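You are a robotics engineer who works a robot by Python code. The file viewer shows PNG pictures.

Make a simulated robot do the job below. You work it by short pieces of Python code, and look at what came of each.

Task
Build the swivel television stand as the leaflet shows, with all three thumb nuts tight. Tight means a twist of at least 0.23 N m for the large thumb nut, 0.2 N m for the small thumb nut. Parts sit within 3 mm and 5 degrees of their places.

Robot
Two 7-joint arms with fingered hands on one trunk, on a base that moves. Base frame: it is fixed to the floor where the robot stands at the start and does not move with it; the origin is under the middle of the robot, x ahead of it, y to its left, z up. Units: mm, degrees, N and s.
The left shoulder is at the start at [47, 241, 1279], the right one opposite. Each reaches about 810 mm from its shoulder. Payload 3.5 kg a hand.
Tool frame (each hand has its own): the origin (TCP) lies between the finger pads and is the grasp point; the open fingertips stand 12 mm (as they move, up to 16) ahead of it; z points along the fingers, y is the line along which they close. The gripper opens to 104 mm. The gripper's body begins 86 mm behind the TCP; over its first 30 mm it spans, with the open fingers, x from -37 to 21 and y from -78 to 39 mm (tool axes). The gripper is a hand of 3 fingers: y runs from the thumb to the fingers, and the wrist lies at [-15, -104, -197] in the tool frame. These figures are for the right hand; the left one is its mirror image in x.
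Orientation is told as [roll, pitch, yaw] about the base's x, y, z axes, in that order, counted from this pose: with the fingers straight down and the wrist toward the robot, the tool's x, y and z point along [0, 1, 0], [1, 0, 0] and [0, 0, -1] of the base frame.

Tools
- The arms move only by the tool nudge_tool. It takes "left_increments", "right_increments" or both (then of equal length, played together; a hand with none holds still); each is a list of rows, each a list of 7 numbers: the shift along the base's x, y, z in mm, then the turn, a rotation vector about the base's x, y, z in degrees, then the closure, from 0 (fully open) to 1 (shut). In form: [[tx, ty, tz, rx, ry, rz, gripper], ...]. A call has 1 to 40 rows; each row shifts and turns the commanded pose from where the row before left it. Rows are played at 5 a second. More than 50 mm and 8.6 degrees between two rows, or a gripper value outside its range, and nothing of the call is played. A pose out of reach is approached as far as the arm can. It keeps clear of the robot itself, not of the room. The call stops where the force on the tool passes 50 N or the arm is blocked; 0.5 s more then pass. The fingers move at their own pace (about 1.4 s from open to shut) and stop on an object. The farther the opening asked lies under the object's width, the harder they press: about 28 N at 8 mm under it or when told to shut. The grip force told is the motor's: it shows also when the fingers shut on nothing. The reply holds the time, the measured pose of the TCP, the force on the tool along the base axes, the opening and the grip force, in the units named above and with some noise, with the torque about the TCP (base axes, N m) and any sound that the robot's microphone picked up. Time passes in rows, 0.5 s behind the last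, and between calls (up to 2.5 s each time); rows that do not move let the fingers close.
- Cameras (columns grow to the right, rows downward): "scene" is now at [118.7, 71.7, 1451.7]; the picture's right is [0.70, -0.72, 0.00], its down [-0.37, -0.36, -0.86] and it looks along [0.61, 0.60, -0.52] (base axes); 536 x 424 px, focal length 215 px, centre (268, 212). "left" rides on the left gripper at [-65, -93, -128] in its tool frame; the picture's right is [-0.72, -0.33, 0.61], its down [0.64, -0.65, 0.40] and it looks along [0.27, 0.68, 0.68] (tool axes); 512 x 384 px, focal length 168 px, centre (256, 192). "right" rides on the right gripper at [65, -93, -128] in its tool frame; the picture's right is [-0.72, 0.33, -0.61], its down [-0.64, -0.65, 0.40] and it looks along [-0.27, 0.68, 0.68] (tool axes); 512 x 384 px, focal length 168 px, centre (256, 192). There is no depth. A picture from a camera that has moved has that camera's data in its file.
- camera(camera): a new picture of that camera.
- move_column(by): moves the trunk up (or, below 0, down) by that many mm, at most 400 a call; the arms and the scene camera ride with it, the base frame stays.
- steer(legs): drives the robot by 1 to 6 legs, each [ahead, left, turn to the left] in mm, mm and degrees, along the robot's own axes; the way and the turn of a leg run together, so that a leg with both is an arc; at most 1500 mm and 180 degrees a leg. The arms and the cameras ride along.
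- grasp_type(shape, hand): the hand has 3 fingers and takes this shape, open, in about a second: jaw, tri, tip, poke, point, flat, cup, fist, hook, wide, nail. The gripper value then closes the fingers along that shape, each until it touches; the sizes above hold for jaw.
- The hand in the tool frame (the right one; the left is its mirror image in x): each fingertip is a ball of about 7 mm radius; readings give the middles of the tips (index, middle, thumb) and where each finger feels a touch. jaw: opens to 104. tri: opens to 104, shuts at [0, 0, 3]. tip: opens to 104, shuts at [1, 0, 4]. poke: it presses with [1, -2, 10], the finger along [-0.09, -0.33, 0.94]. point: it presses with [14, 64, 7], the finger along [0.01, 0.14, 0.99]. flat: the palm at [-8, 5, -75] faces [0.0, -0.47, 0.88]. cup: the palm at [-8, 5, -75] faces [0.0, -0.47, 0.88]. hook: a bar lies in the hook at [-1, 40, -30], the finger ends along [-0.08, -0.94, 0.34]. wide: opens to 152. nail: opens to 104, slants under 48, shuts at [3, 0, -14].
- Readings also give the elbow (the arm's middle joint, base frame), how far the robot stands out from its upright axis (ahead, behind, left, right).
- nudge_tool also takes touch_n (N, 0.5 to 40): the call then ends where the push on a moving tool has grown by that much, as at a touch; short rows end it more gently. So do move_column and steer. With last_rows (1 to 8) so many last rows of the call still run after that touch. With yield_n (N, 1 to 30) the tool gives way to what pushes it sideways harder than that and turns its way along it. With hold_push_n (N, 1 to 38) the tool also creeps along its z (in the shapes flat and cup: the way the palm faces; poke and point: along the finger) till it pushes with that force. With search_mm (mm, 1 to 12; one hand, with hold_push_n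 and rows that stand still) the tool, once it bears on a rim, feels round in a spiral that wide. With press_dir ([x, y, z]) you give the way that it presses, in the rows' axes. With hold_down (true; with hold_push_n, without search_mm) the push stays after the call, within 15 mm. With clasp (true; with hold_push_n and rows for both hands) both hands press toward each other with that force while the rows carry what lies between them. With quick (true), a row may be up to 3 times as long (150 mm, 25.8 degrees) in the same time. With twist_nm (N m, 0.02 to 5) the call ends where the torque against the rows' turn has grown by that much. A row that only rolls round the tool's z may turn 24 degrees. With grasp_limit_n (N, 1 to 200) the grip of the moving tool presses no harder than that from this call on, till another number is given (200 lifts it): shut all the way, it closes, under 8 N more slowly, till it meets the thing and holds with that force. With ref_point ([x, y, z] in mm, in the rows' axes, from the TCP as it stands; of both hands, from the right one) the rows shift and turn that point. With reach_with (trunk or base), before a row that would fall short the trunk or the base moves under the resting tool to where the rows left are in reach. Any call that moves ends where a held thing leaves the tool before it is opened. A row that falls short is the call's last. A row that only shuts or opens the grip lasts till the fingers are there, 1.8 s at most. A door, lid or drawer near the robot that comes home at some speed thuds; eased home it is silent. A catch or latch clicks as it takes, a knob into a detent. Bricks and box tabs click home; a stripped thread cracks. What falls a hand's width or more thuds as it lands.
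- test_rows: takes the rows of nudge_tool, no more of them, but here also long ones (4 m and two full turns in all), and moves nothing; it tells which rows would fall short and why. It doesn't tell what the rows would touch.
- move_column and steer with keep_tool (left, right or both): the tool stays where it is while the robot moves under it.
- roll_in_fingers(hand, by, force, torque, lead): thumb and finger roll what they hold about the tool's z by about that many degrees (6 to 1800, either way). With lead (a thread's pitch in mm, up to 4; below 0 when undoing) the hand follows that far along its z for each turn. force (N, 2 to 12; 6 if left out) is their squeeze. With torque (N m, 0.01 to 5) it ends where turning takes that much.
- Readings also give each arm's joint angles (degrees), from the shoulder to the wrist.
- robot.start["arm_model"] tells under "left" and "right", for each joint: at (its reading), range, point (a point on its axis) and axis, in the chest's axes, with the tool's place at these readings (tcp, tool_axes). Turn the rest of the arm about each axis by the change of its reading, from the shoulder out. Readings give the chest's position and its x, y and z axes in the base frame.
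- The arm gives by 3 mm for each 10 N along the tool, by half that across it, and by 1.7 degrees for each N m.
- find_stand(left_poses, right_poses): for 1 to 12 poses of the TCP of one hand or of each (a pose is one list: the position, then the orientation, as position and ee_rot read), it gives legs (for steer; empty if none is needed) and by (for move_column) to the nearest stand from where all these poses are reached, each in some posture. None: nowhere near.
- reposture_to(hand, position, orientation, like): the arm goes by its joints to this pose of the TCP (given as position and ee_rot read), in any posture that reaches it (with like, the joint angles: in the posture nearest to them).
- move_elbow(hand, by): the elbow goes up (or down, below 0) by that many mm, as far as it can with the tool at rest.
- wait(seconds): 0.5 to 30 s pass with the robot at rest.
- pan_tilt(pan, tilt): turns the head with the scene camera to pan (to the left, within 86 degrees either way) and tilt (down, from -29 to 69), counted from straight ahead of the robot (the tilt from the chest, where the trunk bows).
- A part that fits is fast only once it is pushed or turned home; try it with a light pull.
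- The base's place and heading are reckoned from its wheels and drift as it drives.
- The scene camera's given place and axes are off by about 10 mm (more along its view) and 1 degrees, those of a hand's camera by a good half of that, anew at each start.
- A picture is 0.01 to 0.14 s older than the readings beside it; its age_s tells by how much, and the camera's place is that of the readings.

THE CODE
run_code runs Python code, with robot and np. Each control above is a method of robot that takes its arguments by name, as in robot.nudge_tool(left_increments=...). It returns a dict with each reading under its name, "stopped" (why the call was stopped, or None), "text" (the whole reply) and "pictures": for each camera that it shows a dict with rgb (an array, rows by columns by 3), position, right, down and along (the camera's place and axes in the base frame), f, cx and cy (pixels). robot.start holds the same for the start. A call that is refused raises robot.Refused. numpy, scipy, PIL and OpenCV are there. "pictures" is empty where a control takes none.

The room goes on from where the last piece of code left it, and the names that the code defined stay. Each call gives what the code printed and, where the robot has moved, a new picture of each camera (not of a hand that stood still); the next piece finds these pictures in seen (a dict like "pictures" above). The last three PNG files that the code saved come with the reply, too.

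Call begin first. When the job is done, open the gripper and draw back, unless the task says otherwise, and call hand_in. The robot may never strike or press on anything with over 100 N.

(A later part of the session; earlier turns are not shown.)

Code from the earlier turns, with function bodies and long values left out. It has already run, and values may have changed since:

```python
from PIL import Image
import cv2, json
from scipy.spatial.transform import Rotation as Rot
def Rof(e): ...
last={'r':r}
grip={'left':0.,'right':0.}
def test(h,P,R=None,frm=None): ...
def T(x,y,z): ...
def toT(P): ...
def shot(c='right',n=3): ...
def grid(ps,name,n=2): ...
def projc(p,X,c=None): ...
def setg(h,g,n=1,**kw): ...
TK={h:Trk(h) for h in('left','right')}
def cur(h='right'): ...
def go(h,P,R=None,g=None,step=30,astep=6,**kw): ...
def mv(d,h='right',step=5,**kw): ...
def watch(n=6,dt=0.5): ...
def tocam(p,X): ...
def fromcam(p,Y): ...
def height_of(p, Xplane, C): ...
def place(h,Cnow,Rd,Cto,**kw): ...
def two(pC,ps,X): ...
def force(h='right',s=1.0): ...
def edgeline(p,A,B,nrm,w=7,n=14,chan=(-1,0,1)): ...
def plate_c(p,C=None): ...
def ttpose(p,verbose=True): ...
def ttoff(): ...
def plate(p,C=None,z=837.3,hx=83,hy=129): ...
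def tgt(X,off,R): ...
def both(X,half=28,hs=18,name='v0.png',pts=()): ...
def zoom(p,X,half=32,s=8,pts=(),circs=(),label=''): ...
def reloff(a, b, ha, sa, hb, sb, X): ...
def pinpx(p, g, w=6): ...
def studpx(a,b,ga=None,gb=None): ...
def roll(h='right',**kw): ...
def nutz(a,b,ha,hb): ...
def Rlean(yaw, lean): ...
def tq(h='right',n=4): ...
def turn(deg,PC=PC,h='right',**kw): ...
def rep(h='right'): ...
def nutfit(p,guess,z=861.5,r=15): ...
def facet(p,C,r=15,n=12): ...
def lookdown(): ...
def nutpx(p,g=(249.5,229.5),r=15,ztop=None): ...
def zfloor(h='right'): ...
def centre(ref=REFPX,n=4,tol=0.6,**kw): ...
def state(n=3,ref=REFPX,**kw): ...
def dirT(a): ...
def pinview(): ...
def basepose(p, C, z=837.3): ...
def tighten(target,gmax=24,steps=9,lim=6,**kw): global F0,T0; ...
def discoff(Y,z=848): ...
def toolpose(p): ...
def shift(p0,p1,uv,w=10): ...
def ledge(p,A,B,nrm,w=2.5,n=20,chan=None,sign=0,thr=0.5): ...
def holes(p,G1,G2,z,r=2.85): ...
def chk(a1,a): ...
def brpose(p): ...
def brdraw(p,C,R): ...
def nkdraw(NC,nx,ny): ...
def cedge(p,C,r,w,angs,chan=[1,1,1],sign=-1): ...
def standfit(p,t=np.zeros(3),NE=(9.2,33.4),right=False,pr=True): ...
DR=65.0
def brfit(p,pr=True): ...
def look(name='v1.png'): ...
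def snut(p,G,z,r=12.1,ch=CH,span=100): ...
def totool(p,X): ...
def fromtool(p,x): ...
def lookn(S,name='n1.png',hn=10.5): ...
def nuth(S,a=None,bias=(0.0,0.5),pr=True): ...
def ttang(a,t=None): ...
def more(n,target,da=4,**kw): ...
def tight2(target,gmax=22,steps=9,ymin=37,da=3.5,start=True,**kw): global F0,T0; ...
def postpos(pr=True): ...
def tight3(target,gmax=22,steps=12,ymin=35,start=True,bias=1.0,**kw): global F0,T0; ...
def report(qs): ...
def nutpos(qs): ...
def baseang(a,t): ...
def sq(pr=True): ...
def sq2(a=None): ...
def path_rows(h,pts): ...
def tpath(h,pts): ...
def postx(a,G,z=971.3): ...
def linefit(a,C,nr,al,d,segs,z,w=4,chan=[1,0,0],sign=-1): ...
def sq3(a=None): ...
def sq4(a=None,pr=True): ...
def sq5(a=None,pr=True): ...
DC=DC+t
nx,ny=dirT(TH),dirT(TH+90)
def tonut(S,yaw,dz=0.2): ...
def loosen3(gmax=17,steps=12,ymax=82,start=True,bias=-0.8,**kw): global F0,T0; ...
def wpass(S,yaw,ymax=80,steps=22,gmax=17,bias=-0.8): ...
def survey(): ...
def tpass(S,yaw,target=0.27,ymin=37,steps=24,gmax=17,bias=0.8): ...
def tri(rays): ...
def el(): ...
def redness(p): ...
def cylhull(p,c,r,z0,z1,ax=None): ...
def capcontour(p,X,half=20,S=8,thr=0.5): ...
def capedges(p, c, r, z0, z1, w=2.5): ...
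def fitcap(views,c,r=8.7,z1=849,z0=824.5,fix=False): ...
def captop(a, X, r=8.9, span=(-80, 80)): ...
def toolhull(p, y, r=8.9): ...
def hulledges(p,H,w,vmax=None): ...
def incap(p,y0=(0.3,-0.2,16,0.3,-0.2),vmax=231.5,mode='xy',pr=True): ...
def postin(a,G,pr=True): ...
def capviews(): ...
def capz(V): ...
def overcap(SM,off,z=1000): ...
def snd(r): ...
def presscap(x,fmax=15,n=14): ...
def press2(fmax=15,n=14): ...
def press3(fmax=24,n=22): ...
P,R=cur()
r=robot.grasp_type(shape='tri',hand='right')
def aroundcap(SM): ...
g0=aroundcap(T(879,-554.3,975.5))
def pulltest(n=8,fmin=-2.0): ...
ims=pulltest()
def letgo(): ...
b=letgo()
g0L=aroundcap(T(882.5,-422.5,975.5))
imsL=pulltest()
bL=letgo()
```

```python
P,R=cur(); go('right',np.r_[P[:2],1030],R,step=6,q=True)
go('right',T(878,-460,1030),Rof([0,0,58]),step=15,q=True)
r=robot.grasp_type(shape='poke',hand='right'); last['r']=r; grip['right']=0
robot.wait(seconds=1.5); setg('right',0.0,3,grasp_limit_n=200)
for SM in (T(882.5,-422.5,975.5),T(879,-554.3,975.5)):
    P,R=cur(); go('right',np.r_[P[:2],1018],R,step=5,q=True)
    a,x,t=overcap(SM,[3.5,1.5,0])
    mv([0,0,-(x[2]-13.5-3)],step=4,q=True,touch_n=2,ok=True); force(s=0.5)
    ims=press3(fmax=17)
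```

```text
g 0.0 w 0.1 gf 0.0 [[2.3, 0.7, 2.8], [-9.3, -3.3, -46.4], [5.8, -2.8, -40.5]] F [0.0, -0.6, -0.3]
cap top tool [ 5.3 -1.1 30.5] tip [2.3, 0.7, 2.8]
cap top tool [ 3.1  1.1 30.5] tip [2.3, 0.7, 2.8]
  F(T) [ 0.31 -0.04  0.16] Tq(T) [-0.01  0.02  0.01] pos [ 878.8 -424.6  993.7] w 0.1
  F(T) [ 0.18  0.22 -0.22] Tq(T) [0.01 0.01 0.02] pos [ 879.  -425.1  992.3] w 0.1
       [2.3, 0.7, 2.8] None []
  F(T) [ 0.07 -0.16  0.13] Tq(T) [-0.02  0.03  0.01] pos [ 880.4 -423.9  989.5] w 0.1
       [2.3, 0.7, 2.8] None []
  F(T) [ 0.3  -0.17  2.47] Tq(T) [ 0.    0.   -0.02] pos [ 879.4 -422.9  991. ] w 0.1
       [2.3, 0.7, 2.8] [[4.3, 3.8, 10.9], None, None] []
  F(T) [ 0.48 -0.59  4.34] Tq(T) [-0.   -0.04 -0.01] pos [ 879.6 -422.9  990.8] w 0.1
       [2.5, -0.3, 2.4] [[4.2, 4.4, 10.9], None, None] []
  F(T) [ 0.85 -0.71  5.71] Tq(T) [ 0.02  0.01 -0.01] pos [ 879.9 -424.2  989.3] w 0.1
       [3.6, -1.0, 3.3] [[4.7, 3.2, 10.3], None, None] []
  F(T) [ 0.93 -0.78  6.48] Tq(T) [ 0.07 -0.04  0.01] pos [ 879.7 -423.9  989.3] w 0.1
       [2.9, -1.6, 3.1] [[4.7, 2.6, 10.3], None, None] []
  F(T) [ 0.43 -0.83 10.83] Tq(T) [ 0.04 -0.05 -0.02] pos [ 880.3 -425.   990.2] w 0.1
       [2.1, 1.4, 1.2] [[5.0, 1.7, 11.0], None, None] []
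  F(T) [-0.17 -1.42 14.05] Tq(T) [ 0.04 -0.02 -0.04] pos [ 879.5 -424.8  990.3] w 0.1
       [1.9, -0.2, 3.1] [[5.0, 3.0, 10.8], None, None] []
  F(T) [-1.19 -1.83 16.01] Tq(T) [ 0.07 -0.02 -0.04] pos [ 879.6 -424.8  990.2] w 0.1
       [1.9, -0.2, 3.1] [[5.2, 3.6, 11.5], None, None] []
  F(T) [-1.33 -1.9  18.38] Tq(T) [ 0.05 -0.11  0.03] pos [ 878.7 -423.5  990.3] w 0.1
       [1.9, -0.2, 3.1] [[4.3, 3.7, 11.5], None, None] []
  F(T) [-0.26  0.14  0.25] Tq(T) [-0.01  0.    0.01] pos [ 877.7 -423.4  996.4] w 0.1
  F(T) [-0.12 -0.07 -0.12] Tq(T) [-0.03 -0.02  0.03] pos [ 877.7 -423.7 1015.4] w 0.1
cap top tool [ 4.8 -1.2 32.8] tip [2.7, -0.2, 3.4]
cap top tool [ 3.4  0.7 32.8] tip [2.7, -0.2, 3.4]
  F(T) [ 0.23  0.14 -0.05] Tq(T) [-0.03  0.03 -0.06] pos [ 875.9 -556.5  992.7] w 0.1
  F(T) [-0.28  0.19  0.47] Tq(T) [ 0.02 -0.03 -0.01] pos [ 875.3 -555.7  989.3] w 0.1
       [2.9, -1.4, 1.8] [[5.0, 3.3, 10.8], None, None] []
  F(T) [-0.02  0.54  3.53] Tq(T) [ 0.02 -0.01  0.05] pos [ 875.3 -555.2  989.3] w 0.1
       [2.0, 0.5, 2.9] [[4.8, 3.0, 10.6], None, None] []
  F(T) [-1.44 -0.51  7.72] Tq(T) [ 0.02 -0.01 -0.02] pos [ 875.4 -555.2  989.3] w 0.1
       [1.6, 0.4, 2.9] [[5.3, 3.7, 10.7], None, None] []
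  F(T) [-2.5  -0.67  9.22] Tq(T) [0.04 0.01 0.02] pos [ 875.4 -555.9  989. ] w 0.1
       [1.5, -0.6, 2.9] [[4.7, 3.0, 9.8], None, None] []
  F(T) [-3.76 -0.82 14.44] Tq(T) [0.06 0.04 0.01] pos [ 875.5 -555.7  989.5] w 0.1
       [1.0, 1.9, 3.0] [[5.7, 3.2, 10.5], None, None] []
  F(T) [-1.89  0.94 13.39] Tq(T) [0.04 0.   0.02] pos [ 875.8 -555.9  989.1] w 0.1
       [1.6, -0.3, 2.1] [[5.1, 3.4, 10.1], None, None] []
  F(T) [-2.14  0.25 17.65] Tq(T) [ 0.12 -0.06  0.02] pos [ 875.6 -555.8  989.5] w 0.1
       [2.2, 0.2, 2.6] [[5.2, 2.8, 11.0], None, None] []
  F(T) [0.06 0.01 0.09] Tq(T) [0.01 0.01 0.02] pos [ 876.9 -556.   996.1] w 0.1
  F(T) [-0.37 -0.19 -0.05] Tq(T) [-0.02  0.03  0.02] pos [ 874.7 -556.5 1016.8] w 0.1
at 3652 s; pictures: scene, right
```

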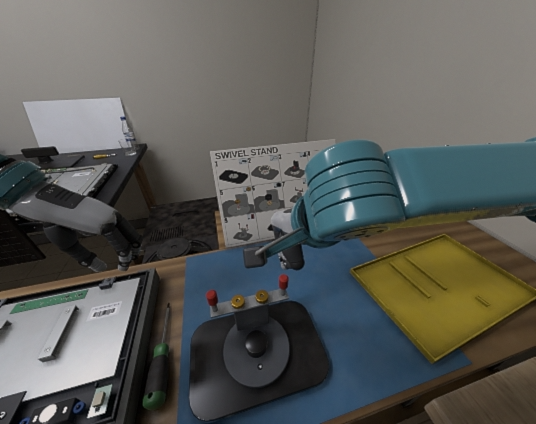

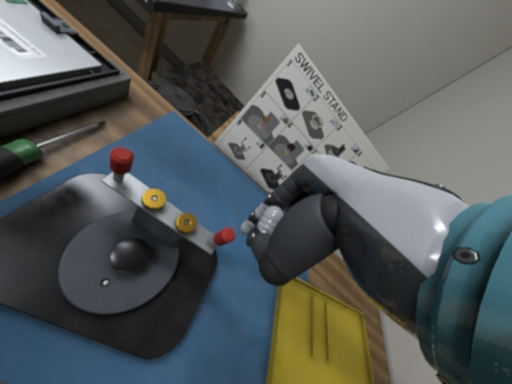

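```python
P,R=cur(); go('right',np.r_[P[:2],1040],R,step=6,q=True)
r=robot.grasp_type(shape='tri',hand='right'); last['r']=r; grip['right']=0
robot.wait(seconds=1.0); setg('right',0.66,6,grasp_limit_n=6)
KV2=capviews(); capz(KV2)
go('right',T(910,-515,1012),Rof([0,0,58]),step=15,q=True); robot.wait(seconds=0.5); q1=shot(n=4)
go('right',T(940,-535,1012),Rof([0,0,58]),step=15,q=True); robot.wait(seconds=0.5); q2=shot(n=4)
report((q1,q2))
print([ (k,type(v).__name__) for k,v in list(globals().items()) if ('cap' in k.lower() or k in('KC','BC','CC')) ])
grid([zoom(q,DC+[0,0,10],75,4) for q in (KV2[0],KV2[2],KV2[3],q2)],'final1.png',2)
```

```text
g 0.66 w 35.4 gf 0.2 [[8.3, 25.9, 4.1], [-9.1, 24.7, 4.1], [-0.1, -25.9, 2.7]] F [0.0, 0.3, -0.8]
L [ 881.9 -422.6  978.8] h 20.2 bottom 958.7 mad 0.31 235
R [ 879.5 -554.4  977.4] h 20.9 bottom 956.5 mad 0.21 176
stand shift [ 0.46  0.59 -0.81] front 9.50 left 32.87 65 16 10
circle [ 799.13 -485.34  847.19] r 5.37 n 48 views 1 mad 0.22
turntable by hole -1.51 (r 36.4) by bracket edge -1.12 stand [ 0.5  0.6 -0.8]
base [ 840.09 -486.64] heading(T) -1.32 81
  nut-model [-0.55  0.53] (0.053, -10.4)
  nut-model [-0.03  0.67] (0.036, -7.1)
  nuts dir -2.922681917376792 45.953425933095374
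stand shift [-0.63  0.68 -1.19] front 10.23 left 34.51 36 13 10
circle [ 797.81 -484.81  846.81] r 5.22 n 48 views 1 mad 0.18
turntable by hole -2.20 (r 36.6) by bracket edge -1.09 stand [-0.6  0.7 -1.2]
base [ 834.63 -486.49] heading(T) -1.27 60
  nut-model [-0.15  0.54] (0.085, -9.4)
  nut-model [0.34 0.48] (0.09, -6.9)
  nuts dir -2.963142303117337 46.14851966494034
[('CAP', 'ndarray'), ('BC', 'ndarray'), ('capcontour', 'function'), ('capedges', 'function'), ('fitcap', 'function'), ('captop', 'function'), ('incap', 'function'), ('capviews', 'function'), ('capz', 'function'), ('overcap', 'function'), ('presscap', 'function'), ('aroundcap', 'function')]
at 3670 s; pictures: scene, right, final1.png
```

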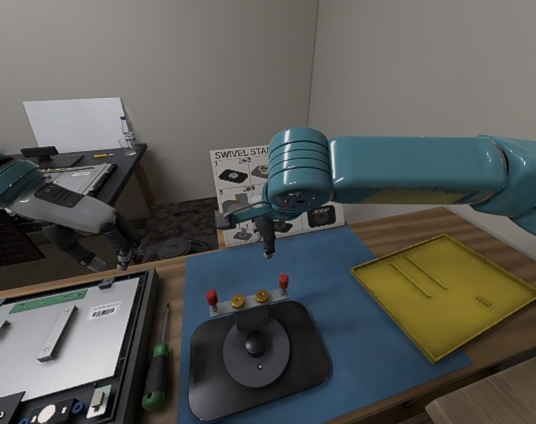

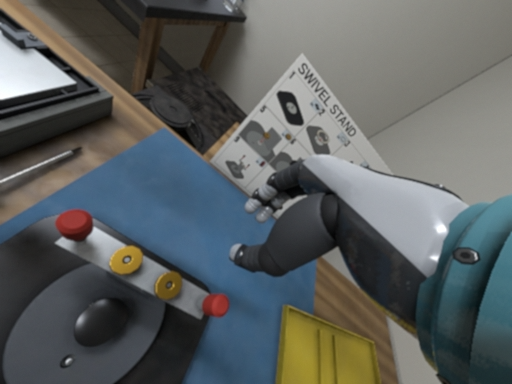

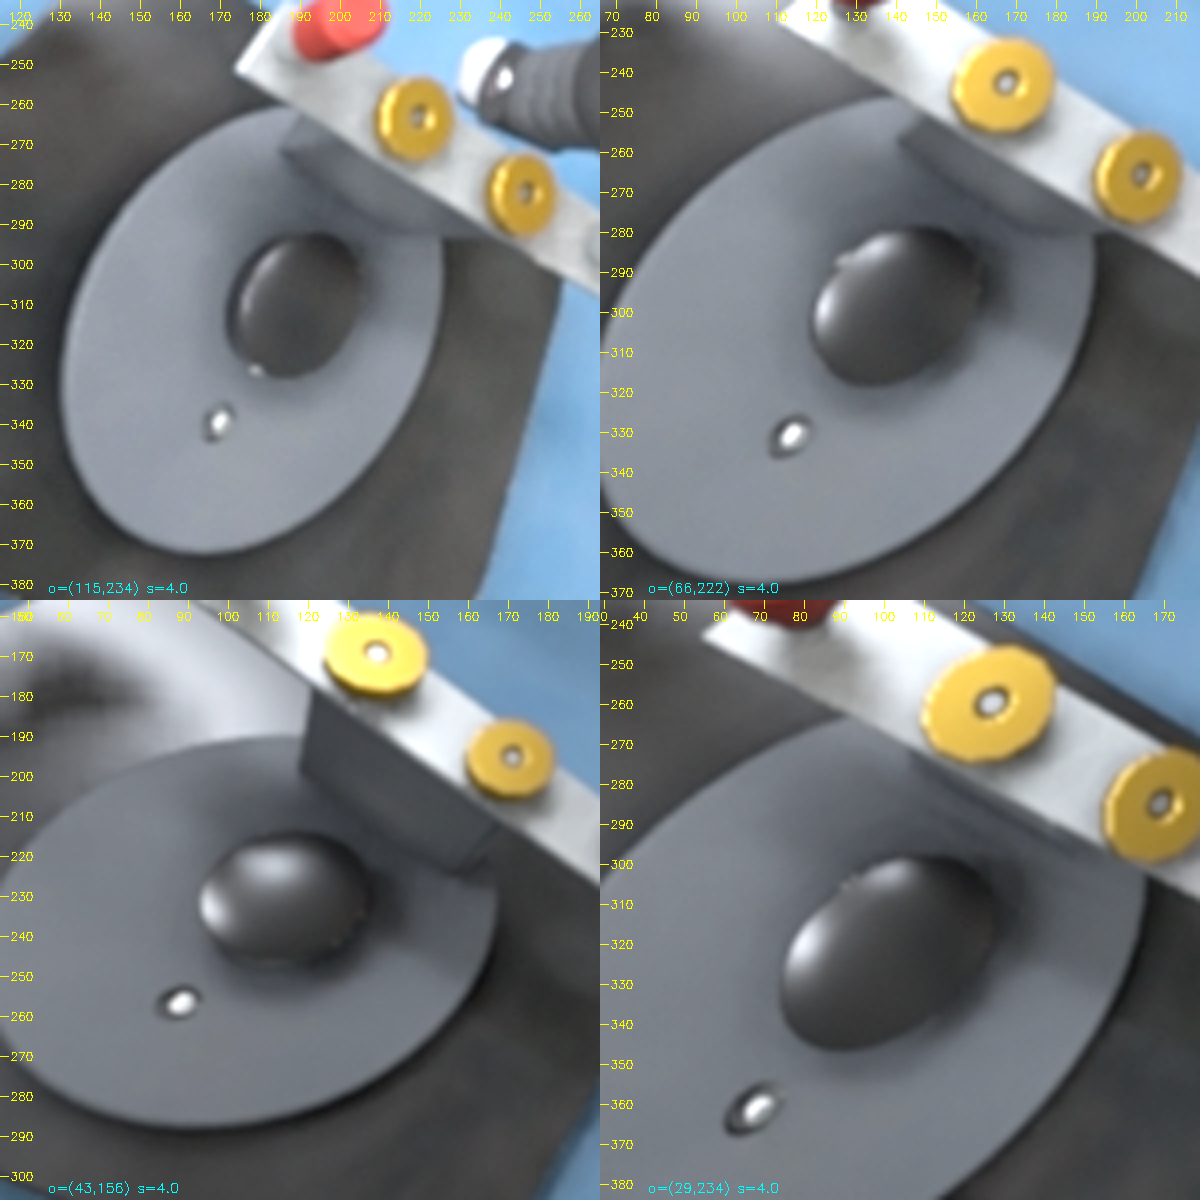

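```python
import linecache,re
mine=sorted([k for k in linecache.cache if re.fullmatch(r'code\d+',k)],key=lambda s:int(s[4:]))
hits=[k for k in mine if re.search(r'\bCAP\b',''.join(linecache.cache[k][2]))]
print(len(mine),hits)
i0=mine.index(hits[-2]) if len(hits)>1 else 0
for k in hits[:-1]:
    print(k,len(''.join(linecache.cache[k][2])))
```

```text
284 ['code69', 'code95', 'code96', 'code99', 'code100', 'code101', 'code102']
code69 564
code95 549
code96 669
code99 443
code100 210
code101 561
at 3670 s; pictures: none, as the robot has not moved
```

```python
P,R=cur(); go('right',np.r_[P[:2],1035],R,step=8,q=True)
go('right',T(800,-520,1035),Rof([0,0,58]),step=20,q=True)
r=robot.grasp_type(shape='poke',hand='right'); last['r']=r; grip['right']=0
robot.wait(seconds=1.5); setg('right',0.0,3,grasp_limit_n=200)
Rk=Rof([0,0,58])@Rot.from_euler('x',-20,degrees=True).as_matrix(); PK=np.array([2,-1.5,10.])
K=np.r_[DC[:2],869.5]
print(toT(Rk[:,2]).round(2))
print(tpath('right',[(tgt(K+[0,0,140]-50*nx,PK,Rk),Rk),(tgt(K+[0,0,50]-25*nx,PK,Rk),Rk),(tgt(K+[0,0,10],PK,Rk),Rk),(tgt(K+[0,0,-8],PK,Rk),Rk)]))
el()
```

```text
g 0.0 w 0.3 gf 0.0 [[1.9, 1.5, 2.5], [-8.6, -4.4, -46.9], [5.5, -2.2, -40.9]] F [0.4, 0.5, 0.0]
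[ 0.34 -0.01 -0.94]
(9, "right hand would fall short: row 3, 4, 5, 6 (row 3: the arm would meet the robot's body; short by 14.0 mm and 7.0 degrees; the last pose is in reach with the trunk moved by 50.0 mm; with reach_with the robot looks for a place from which the rows are in reach)")
   elbow [ 723. -813. 1229.] joints [113.9, 18.5, -82.3, 134.4, 71.6, -97.0, 101.3]
at 3677 s; pictures: scene, right
```

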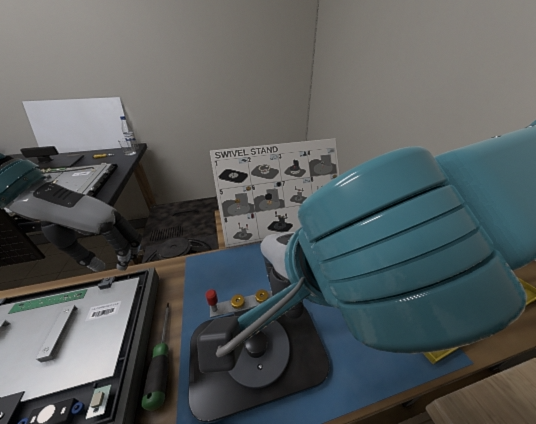

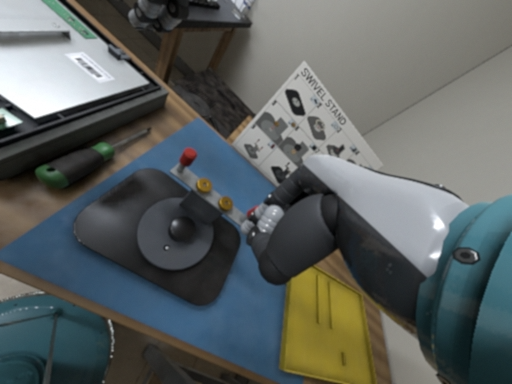

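```python
def Rl(yaw,tilt): return Rot.from_rotvec(-np.radians(tilt)*T(0,1,0)).as_matrix()@Rof([0,0,yaw])
def boxpts(lo,hi,n=9): return np.array(np.meshgrid(*[np.linspace(a,b,n) for a,b in zip(lo,hi)])).reshape(3,-1).T
HP=np.vstack([boxpts([-28,-55,-129],[23,41,-35],14),boxpts([-8,-8,-35],[12,38,-15]),boxpts([-37,-78,-116],[21,39,-86],14)])
def clear(P,R,HP):
    W=np.array([toT(x) for x in P+HP@R.T]); m1=(W[:,2]<944)&(np.abs(W[:,1]+488)<80); m2=(W[:,2]<982)&((np.abs(W[:,1]+422)<12)|(np.abs(W[:,1]+554)<12))
    return round(867-W[m1,0].max(),1) if m1.any() else 99, round(869-W[m2,0].max(),1) if m2.any() else 99
for yaw in (85,100,115,130,145):
    for tilt in (12,20):
        R=Rl(yaw,tilt); P=tgt(K,PK,R)
        print(yaw,tilt,toT(R[:,2]).round(2),clear(P,R,HP),tpath('right',[(tgt(K+[0,0,150]-30*nx,PK,R),R),(tgt(K+[0,0,50]-25*nx,PK,R),R),(tgt(K+[0,0,10],PK,R),R),(tgt(K+[0,0,-8],PK,R),R)])[1][:130])
```

```text
85 12 [ 0.21 -0.   -0.98] (np.float64(-8.7), np.float64(81.7)) right hand would fall short: row 5, 6, 7 (row 5: the arm would meet the robot's body; short by 20.0 mm and 0.0 degrees; another po
85 20 [ 0.34  0.   -0.94] (np.float64(-0.7), np.float64(93.5)) right hand would fall short: row 4, 5, 6, 7, 8 (row 4: the arm would meet the robot's body; short by 4.0 mm and 4.0 degrees; anoth
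100 12 [ 0.21 -0.   -0.98] (np.float64(-9.4), np.float64(59.8)) right hand would fall short: row 9 (row 9: the arm would meet the robot's body; short by 24.0 mm and 0.0 degrees; another posture 
100 20 [ 0.34  0.   -0.94] (np.float64(-1.3), np.float64(69.8)) right hand would fall short: row 5, 6, 7, 8, 9 (row 5: the arm would meet the robot's body; short by 5.0 mm and 6.0 degrees; anoth
115 12 [ 0.21 -0.   -0.98] (np.float64(-6.5), np.float64(45.4)) every row is in reach
115 20 [ 0.34  0.   -0.94] (np.float64(1.4), np.float64(55.1)) every row is in reach
130 12 [ 0.21 -0.   -0.98] (np.float64(-0.5), np.float64(33.7)) every row is in reach
130 20 [ 0.34  0.   -0.94] (np.float64(7.2), np.float64(40.1)) every row is in reach
145 12 [ 0.21 -0.   -0.98] (np.float64(8.5), np.float64(18.7)) every row is in reach
145 20 [ 0.34  0.   -0.94] (np.float64(15.8), np.float64(25.7)) every row is in reach
at 3677 s; pictures: scene
```

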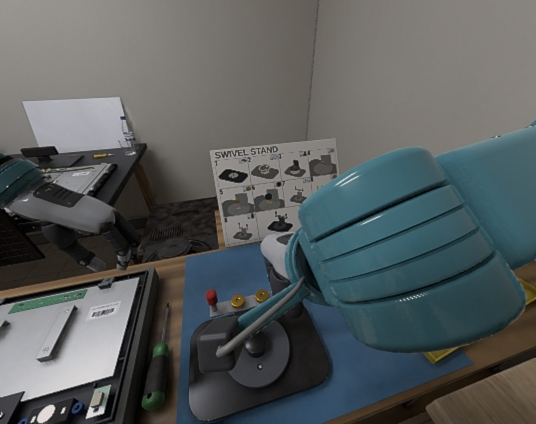

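```python
Rk=Rl(146,8); PK=np.array([4.8,2.8,10.7]); print(clear(tgt(K,PK,Rk),Rk,HP))
pts=[(tgt(K+[0,0,150]-30*nx,PK,Rk),Rk),(tgt(K+[0,0,50]-22*nx,PK,Rk),Rk),(tgt(K+[0,0,22]-4*nx,PK,Rk),Rk)]
print(tpath('right',pts+[(tgt(K+[0,0,-8],PK,Rk),Rk)]))
go('right',*pts[0],step=15,astep=6,q=True); el()
go('right',*pts[1],step=10,touch_n=3,q=True); el()
go('right',*pts[2],step=5,touch_n=2,q=True); force(s=0.5)
a=shot(n=3); s=shot('scene',n=3)
Wt=fromtool(a,PK); print(toT(Wt).round(1))
grid([zoom(a,(235,230),70,5,circs=[(DC,DR),(np.r_[DC[:2],866],20.3),(K,2)]),cv2.resize(zoom(s,(255,320),60,6),(700,700))],'bc1.png')
```

```text
(np.float64(3.3), np.float64(9.9))
(17, 'every row is in reach')
   elbow [ 704. -857. 1172.] joints [101.8, 27.8, -77.8, 120.5, 96.7, -61.9, -10.0]
   elbow [ 702. -856. 1117.] joints [91.1, 28.5, -87.2, 120.3, 82.6, -54.1, -12.3]
  F(T) [0.07 0.08 0.25] Tq(T) [ 0.02 -0.01  0.01] pos [ 833.7 -489.4  901.1] w 0.3
[ 830.4 -485.7  891.6]
at 3687 s; pictures: scene, right, bc1.png
```

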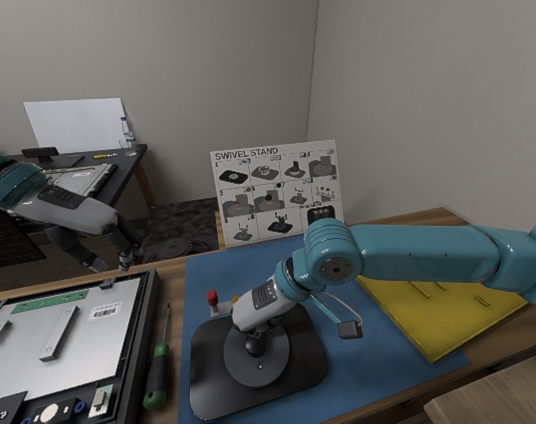

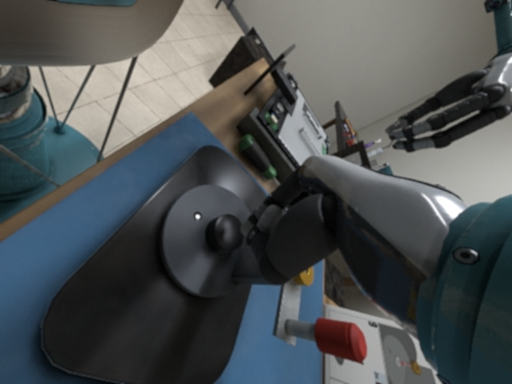

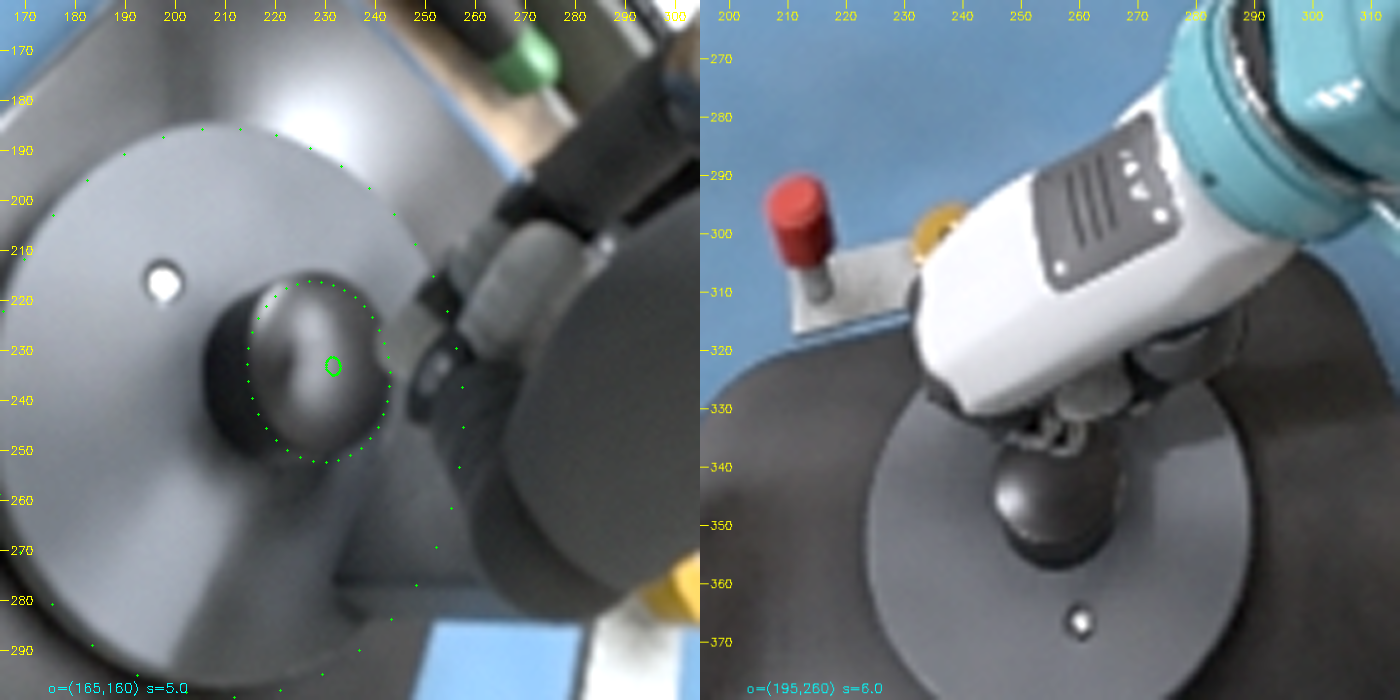

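```python
mv(T(2.5,-0.5,0),q=True,touch_n=2)
mv([0,0,-16],step=3,q=True,touch_n=2,ok=True); force(s=0.5); print(last['r'].get('right_touch'))
def press4(fmax=24,n=22):
    F=np.zeros(3); ims=[shot(n=2)]
    for i in range(n):
        d=np.clip(0.12*F[:2],-0.4,0.4)
        r=robot.nudge_tool(right_increments=[[float(d[0]),float(d[1]),-1.4,0,0,0,0.0]]); s=snd(r); F=force(s=0.5); r=last['r']; print('      ',r['right_fingertips'][0],r.get('right_touch'),s+snd(r)); ims.append(shot(n=2))
        if F[2]>fmax or np.linalg.norm(F[:2])>6: break
    r=robot.nudge_tool(right_increments=[[0,0,2.5,0,0,0,0.0]]*6); force(s=0.5)
    r=robot.nudge_tool(right_increments=[[0,0,4,0,0,0,0.0]]*3); force(s=0.5); TK['right'].reset(last['r'])
    return ims
ims=press4()
grid([zoom(p,(235,230),35,5) for p in ims[::3]+[ims[-1]]],'bc2.png',4)
```

```text
F(T) [-0.01  0.18  0.24] Tq(T) [-0.02 -0.01 -0.01] pos [ 835.6 -490.9  886.4] w 0.3
None
  F(T) [-0.03 -0.78  0.03] Tq(T) [-0.01 -0.02 -0.03] pos [ 834.8 -490.4  884.3] w 0.3
       [1.9, 1.5, 2.5] None []
  F(T) [ 0.11 -0.04 -0.1 ] Tq(T) [-0.02  0.03  0.03] pos [ 835.4 -490.5  883.5] w 0.3
       [1.9, 1.5, 2.5] None []
  F(T) [-0.08 -0.29  0.54] Tq(T) [-0.01  0.03 -0.02] pos [ 836.3 -489.2  882.3] w 0.3
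       [1.9, 1.5, 2.5] None []
  F(T) [-0.03  0.03  1.19] Tq(T) [ 0.02  0.02 -0.01] pos [ 835.3 -489.1  880.9] w 0.3
       [1.6, -0.7, 3.2] [[5.7, 4.1, 11.1], None, None] []
  F(T) [0.26 0.15 4.06] Tq(T) [0.02 0.01 0.02] pos [ 834.8 -489.8  882.3] w 0.3
       [1.6, -0.7, 3.2] [[4.8, 3.4, 10.8], None, None] []
  F(T) [0.79 0.76 7.05] Tq(T) [ 0.05 -0.01 -0.02] pos [ 836.2 -488.8  880.9] w 0.3
       [1.5, -0.8, 1.9] [[5.0, 2.6, 10.6], None, None] []
  F(T) [-0.16 -0.17  8.23] Tq(T) [-0.    0.07 -0.02] pos [ 836.3 -488.3  881. ] w 0.3
       [1.9, -1.8, 2.2] [[5.3, 1.8, 10.2], None, None] []
  F(T) [-0.37 -1.55 11.64] Tq(T) [-0.    0.04  0.02] pos [ 835.8 -489.5  881.7] w 0.3
       [1.8, 0.2, 3.3] [[5.4, 3.9, 11.1], None, None] []
  F(T) [-0.97 -2.16 16.36] Tq(T) [ 0.08  0.09 -0.01] pos [ 835.8 -489.5  881.7] w 0.3
       [1.8, 0.2, 3.3] [[5.6, 2.8, 10.8], None, None] []
  F(T) [-1.03 -3.06 16.58] Tq(T) [0.06 0.08 0.01] pos [ 836.1 -488.7  880.2] w 0.3
       [2.6, -1.2, 2.5] [[5.8, 3.1, 9.2], None, None] []
  F(T) [-1.73 -3.99 21.47] Tq(T) [0.03 0.03 0.03] pos [ 836.8 -490.3  880.5] w 0.3
       [1.5, 1.4, 2.6] [[5.3, 4.4, 11.6], None, None] []
  F(T) [-1.49 -3.26 22.76] Tq(T) [0.09 0.08 0.02] pos [ 835.7 -488.5  881.2] w 0.3
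       [1.9, 1.3, 2.3] [[4.6, 3.3, 11.4], None, None] []
  F(T) [-0.76 -1.96 25.42] Tq(T) [0.07 0.05 0.  ] pos [ 835.7 -488.5  880.9] w 0.3
       [2.2, 1.6, 2.4] [[5.2, 3.7, 10.7], None, None] []
  F(T) [-0.02 -0.12 -0.48] Tq(T) [-0.01 -0.01  0.01] pos [ 835.8 -492.9  883.8] w 0.3
  F(T) [-0.24 -0.01 -0.59] Tq(T) [-0.01  0.02  0.  ] pos [ 835.8 -490.   895.2] w 0.3
at 3707 s; pictures: scene, right, bc2.png
```

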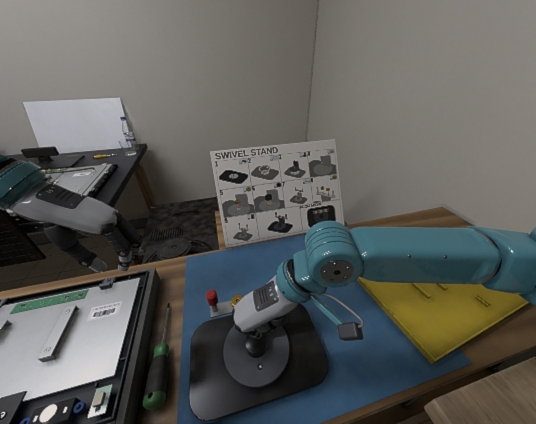

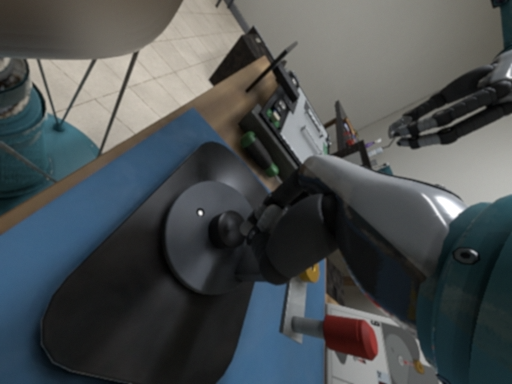

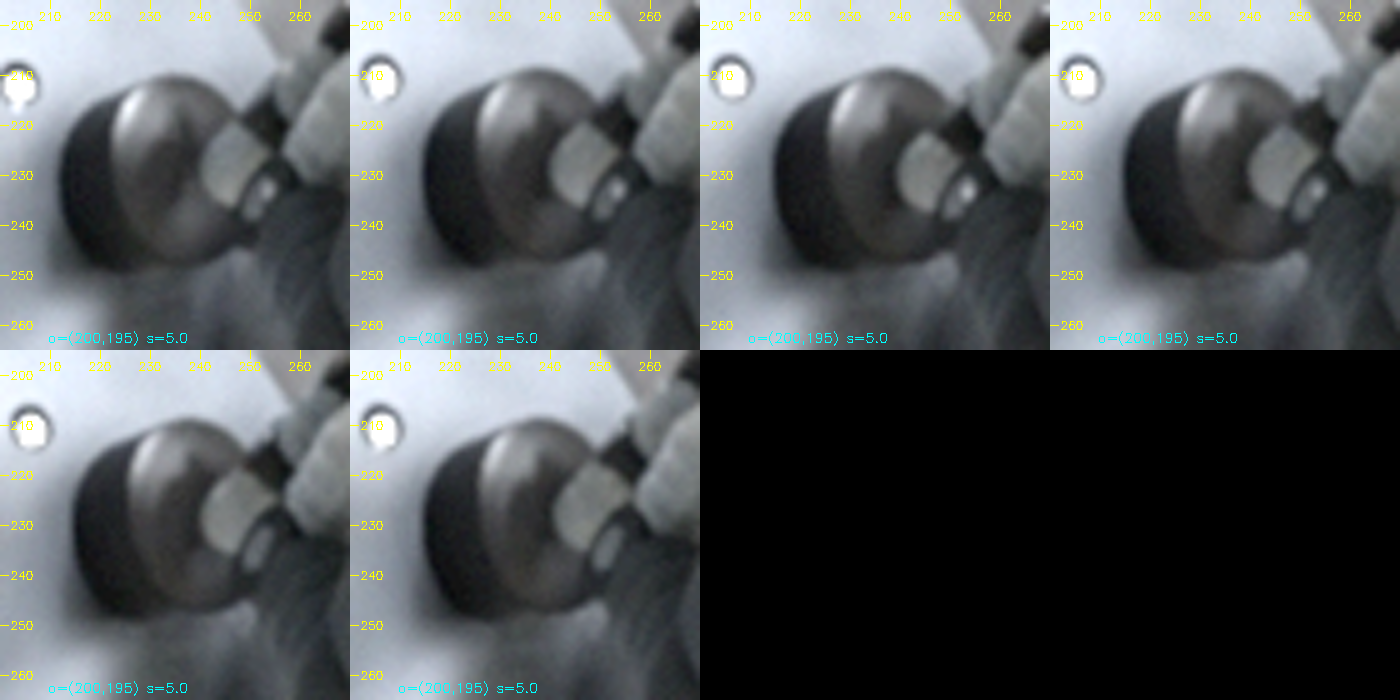

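```python
go('right',tgt(K+[0,0,50]-25*nx,PK,Rk),Rk,step=6,touch_n=3,q=True)
go('right',tgt(K+[0,0,100]-40*nx,PK,Rk),Rk,step=10,touch_n=3,q=True)
r=robot.grasp_type(shape='tri',hand='right'); last['r']=r; grip['right']=0
robot.wait(seconds=1.0); setg('right',0.46,5,grasp_limit_n=6)
Rk=Rl(147,11); G=np.r_[DC[:2],860.0]+T(-0.3,0.7,0); OG=np.array([0,-0.5,3.5])
HT=np.vstack([boxpts([-28,-55,-129],[24,62,-35],14),boxpts([-16,-42,-35],[16,50,11]),boxpts([-37,-78,-116],[21,39,-86],14)])
print(clear(tgt(G,OG,Rk),Rk,HT))
pts=[(tgt(G+[0,0,70]-22*nx,OG,Rk),Rk),(tgt(G+[0,0,26]-3*nx,OG,Rk),Rk)]
print(tpath('right',pts+[(tgt(G,OG,Rk),Rk)]))
go('right',*pts[0],step=10,touch_n=3,q=True); go('right',*pts[1],step=5,touch_n=2,q=True); force(s=0.5)
a=shot(n=3)
Image.fromarray(zoom(a,(240,230),70,6,circs=[(DC,DR),(np.r_[DC[:2],866],20.3)])).save('bc3.png')
```

```text
g 0.46 w 56.1 gf 0.0 [[9.2, 35.0, 4.0], [-9.1, 36.3, 4.2], [0.8, -35.4, 2.8]] F [0.5, -0.4, 0.1]
(np.float64(9.0), np.float64(11.0))
(5, 'every row is in reach')
  F(T) [-0.1  -0.42  0.17] Tq(T) [-0.02 -0.03  0.04] pos [ 830.7 -484.6  889.3] w 56.1
at 3721 s; pictures: scene, right, bc3.png
```

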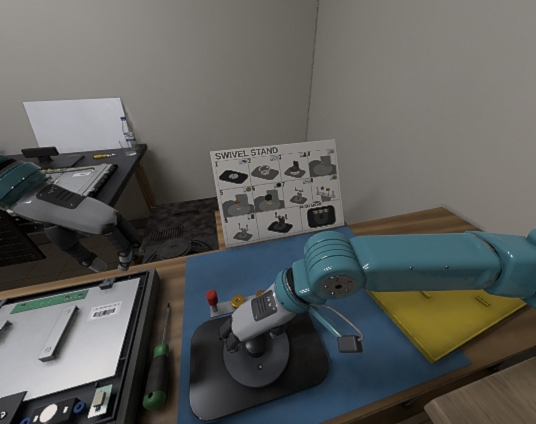

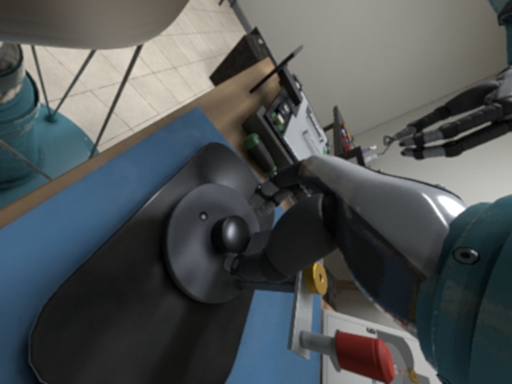

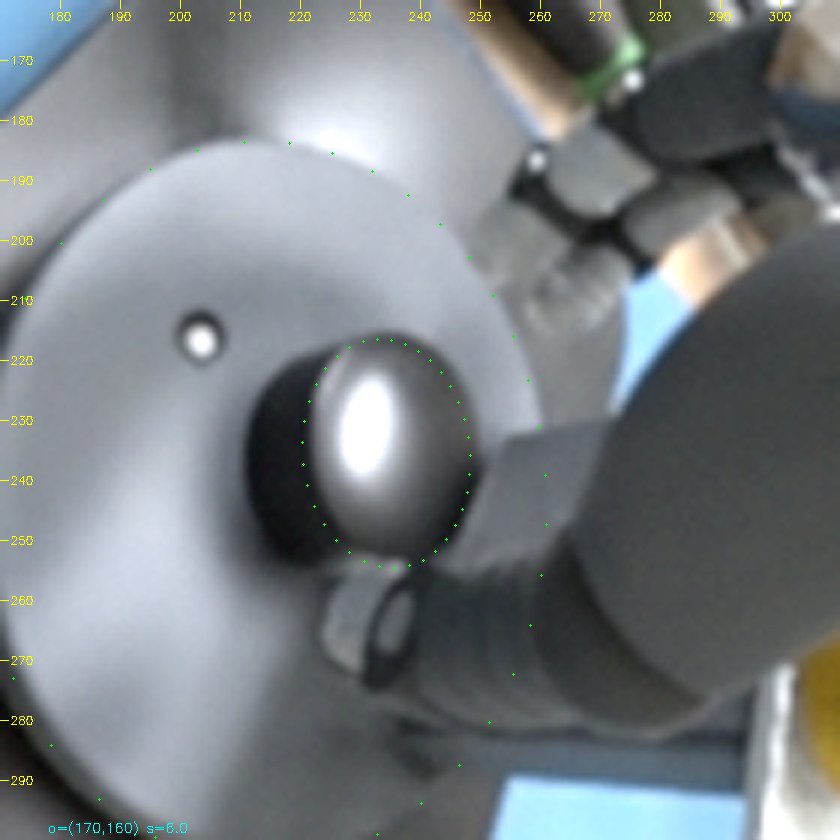

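```python
go('right',tgt(G+[0,0,0.5],OG,Rk),Rk,step=3,touch_n=2,q=True); force(s=0.5)
b0=shot(n=3)
setg('right',0.54,3,grasp_limit_n=6)
r=setg('right',1.0,8,grasp_limit_n=6); print(r.get('right_touch')); F=force(s=1.0)
ims=[shot(n=3)]; z0=last['r']['right_position'][2]
for i in range(4):
    mv([0,0,0.8],q=True); F=force(s=1.0); ims.append(shot(n=3))
    if F[2]<-2.0: break
nup=len(ims)-1
mv([0,0,-0.8*nup],q=True); force(s=1.0)
setg('right',0.52,4,grasp_limit_n=6); setg('right',0.46,2,grasp_limit_n=6); force(s=0.5)
b1=shot(n=3)
for p in ims+[b1]: print('pin',shift(b0,p,projc(b0,DC-37.3*nx),7),'cap edge',shift(b0,p,projc(b0,np.r_[DC[:2],858]+T(-17,-11,0)),7))
grid([zoom(p,(240,228),42,5) for p in [b0,ims[0],ims[-1],b1]],'bc4.png',2)
```

```text
F(T) [-0.28  0.03  0.4 ] Tq(T) [ 0.01 -0.01 -0.02] pos [ 833.4 -486.6  864.4] w 56.1
g 0.54 w 47.3 gf 0.2 [[9.1, 30.5, 3.6], [-8.0, 31.6, 4.3], [0.7, -32.0, 3.8]] F [0.2, 1.0, -0.9]
g 1.0 w 36.8 gf 5.4 [[9.1, 25.8, 4.3], [-8.9, 25.2, 4.3], [-0.1, -25.4, 1.6]] F [-0.2, 0.1, 0.9]
[[5.9, 20.7, 5.0], [-8.7, 20.4, 3.5], [-0.8, -19.8, 3.4]]
  F(T) [-0.29  0.77  0.11] Tq(T) [ 0.02 -0.03  0.  ] pos [ 833.3 -486.5  864.2] w 36.8
  F(T) [-0.34  0.35  0.04] Tq(T) [0.02 0.   0.01] pos [ 833.4 -486.5  864.3] w 36.8
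  F(T) [ 0.04  0.54 -1.81] Tq(T) [0.04 0.03 0.04] pos [ 835.1 -485.   864.2] w 36.5
  F(T) [-0.5   0.3  -3.62] Tq(T) [0.02 0.03 0.01] pos [ 835.2 -485.1  864.4] w 36.4
  F(T) [-0.31  0.21  0.41] Tq(T) [0.02 0.01 0.05] pos [ 835.2 -485.   863.7] w 36.4
g 0.52 w 49.5 gf 0.2 [[9.5, 32.4, 3.8], [-8.3, 31.6, 3.9], [0.0, -33.3, 2.9]] F [0.7, -0.4, 1.3]
g 0.46 w 54.6 gf 0.0 [[8.6, 34.9, 3.8], [-7.4, 34.9, 3.4], [-0.5, -36.9, 2.8]] F [-0.5, 0.7, -0.6]
  F(T) [-0.07 -0.03 -0.1 ] Tq(T) [ 0.01  0.01 -0.02] pos [ 835.  -486.5  864.4] w 54.6
pin (array([-0.69, -0.46]), 0.72) cap edge (array([0.08, 0.47]), 0.99)
pin (array([-0.02, -0.02]), 0.99) cap edge (array([-0.1 ,  0.27]), 1.0)
pin (array([-0.5 ,  0.02]), 0.93) cap edge (array([-0.41, -0.48]), 0.98)
pin (array([-0.7 , -0.07]), 0.97) cap edge (array([-0.78,  1.54]), 0.98)
pin (array([ 0.02, -0.17]), 0.99) cap edge (array([-0.01,  0.38]), 1.0)
at 3737 s; pictures: scene, right, bc4.png
```

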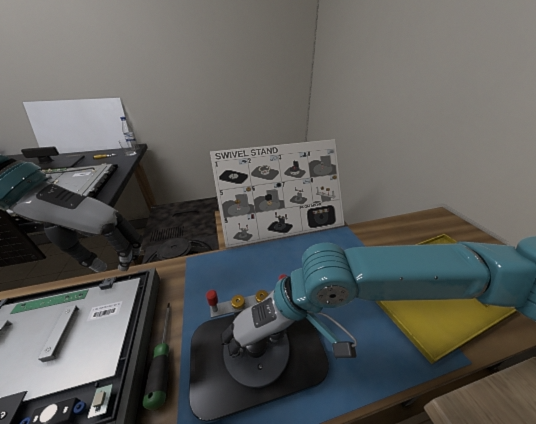

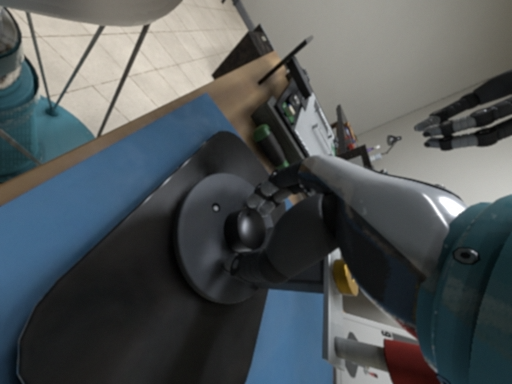

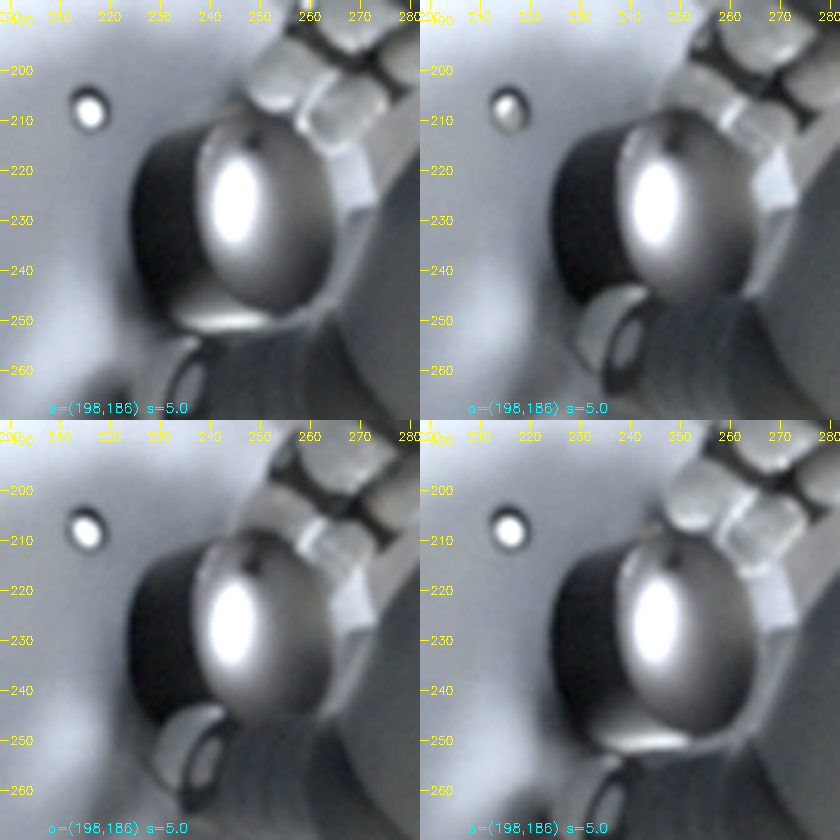

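```python
TK['right'].reset(last['r'])
go('right',tgt(G+[0,0,28]-3*nx,OG,Rk),Rk,step=4,touch_n=3,q=True)
go('right',tgt(G+[0,0,75]-25*nx,OG,Rk),Rk,step=8,touch_n=3,q=True)
go('right',tgt(G+[0,0,160]-40*nx,OG,Rk),Rk,step=12,touch_n=3,q=True); el()
pts=[(T(800,-620,1040),Rof([0,0,110])),(T(820,-800,1040),Rof([0,0,75]))]
print(tpath('right',pts))
go('right',*pts[0],step=20,q=True); robot.wait(seconds=0.5); fa=shot(n=3)
go('right',*pts[1],step=20,q=True); el()
setg('right',0.0,7,grasp_limit_n=200)
TK['left'].reset(last['r']); Pl,Rl_=cur('left'); print(toT(Pl))
tl=test('left',T(900,-200,1090),Rl_).split('\n')[0]; print(tl)
if tl.startswith('every'): go('left',T(900,-200,1090),Rl_,step=12,touch_n=4,q=True)
setg('left',0.0,7,grasp_limit_n=200)
robot.wait(seconds=2)
s=shot('scene',n=5)
Image.fromarray(cv2.resize(s['rgb'],None,fx=2.4,fy=2.4,interpolation=cv2.INTER_CUBIC)).save('end_scene.png')
grid([cv2.resize(zoom(s,(258,350),74,5),(740,740)),cv2.resize(zoom(fa,DC+[0,0,50],110,4),(740,740))],'end_zoom.png')
```

```text
elbow [ 703. -859. 1170.] joints [101.3, 28.1, -78.8, 125.4, 91.5, -60.6, -6.9]
(10, 'every row is in reach')
   elbow [ 479. -972. 1170.] joints [103.8, 76.9, -77.4, 125.2, 88.1, -67.8, 20.2]
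g 0.0 w 98.3 gf 0.1 [[9.5, 55.8, 3.2], [-8.7, 59.1, 4.3], [-0.1, -58.6, 1.8]] F [-0.3, -0.4, -0.8]
[ 930.73 -281.67 1044.4 ]
every row is in reach
g 0.0 w 103.0 gf 0.0 [[-5.6, 58.6, 2.9], [11.0, 58.9, 4.0], [0.3, -58.8, 2.2]] F [0.4, 0.2, 0.6]
at 3765 s; pictures: scene, right, left, end_scene.png, end_zoom.png
```

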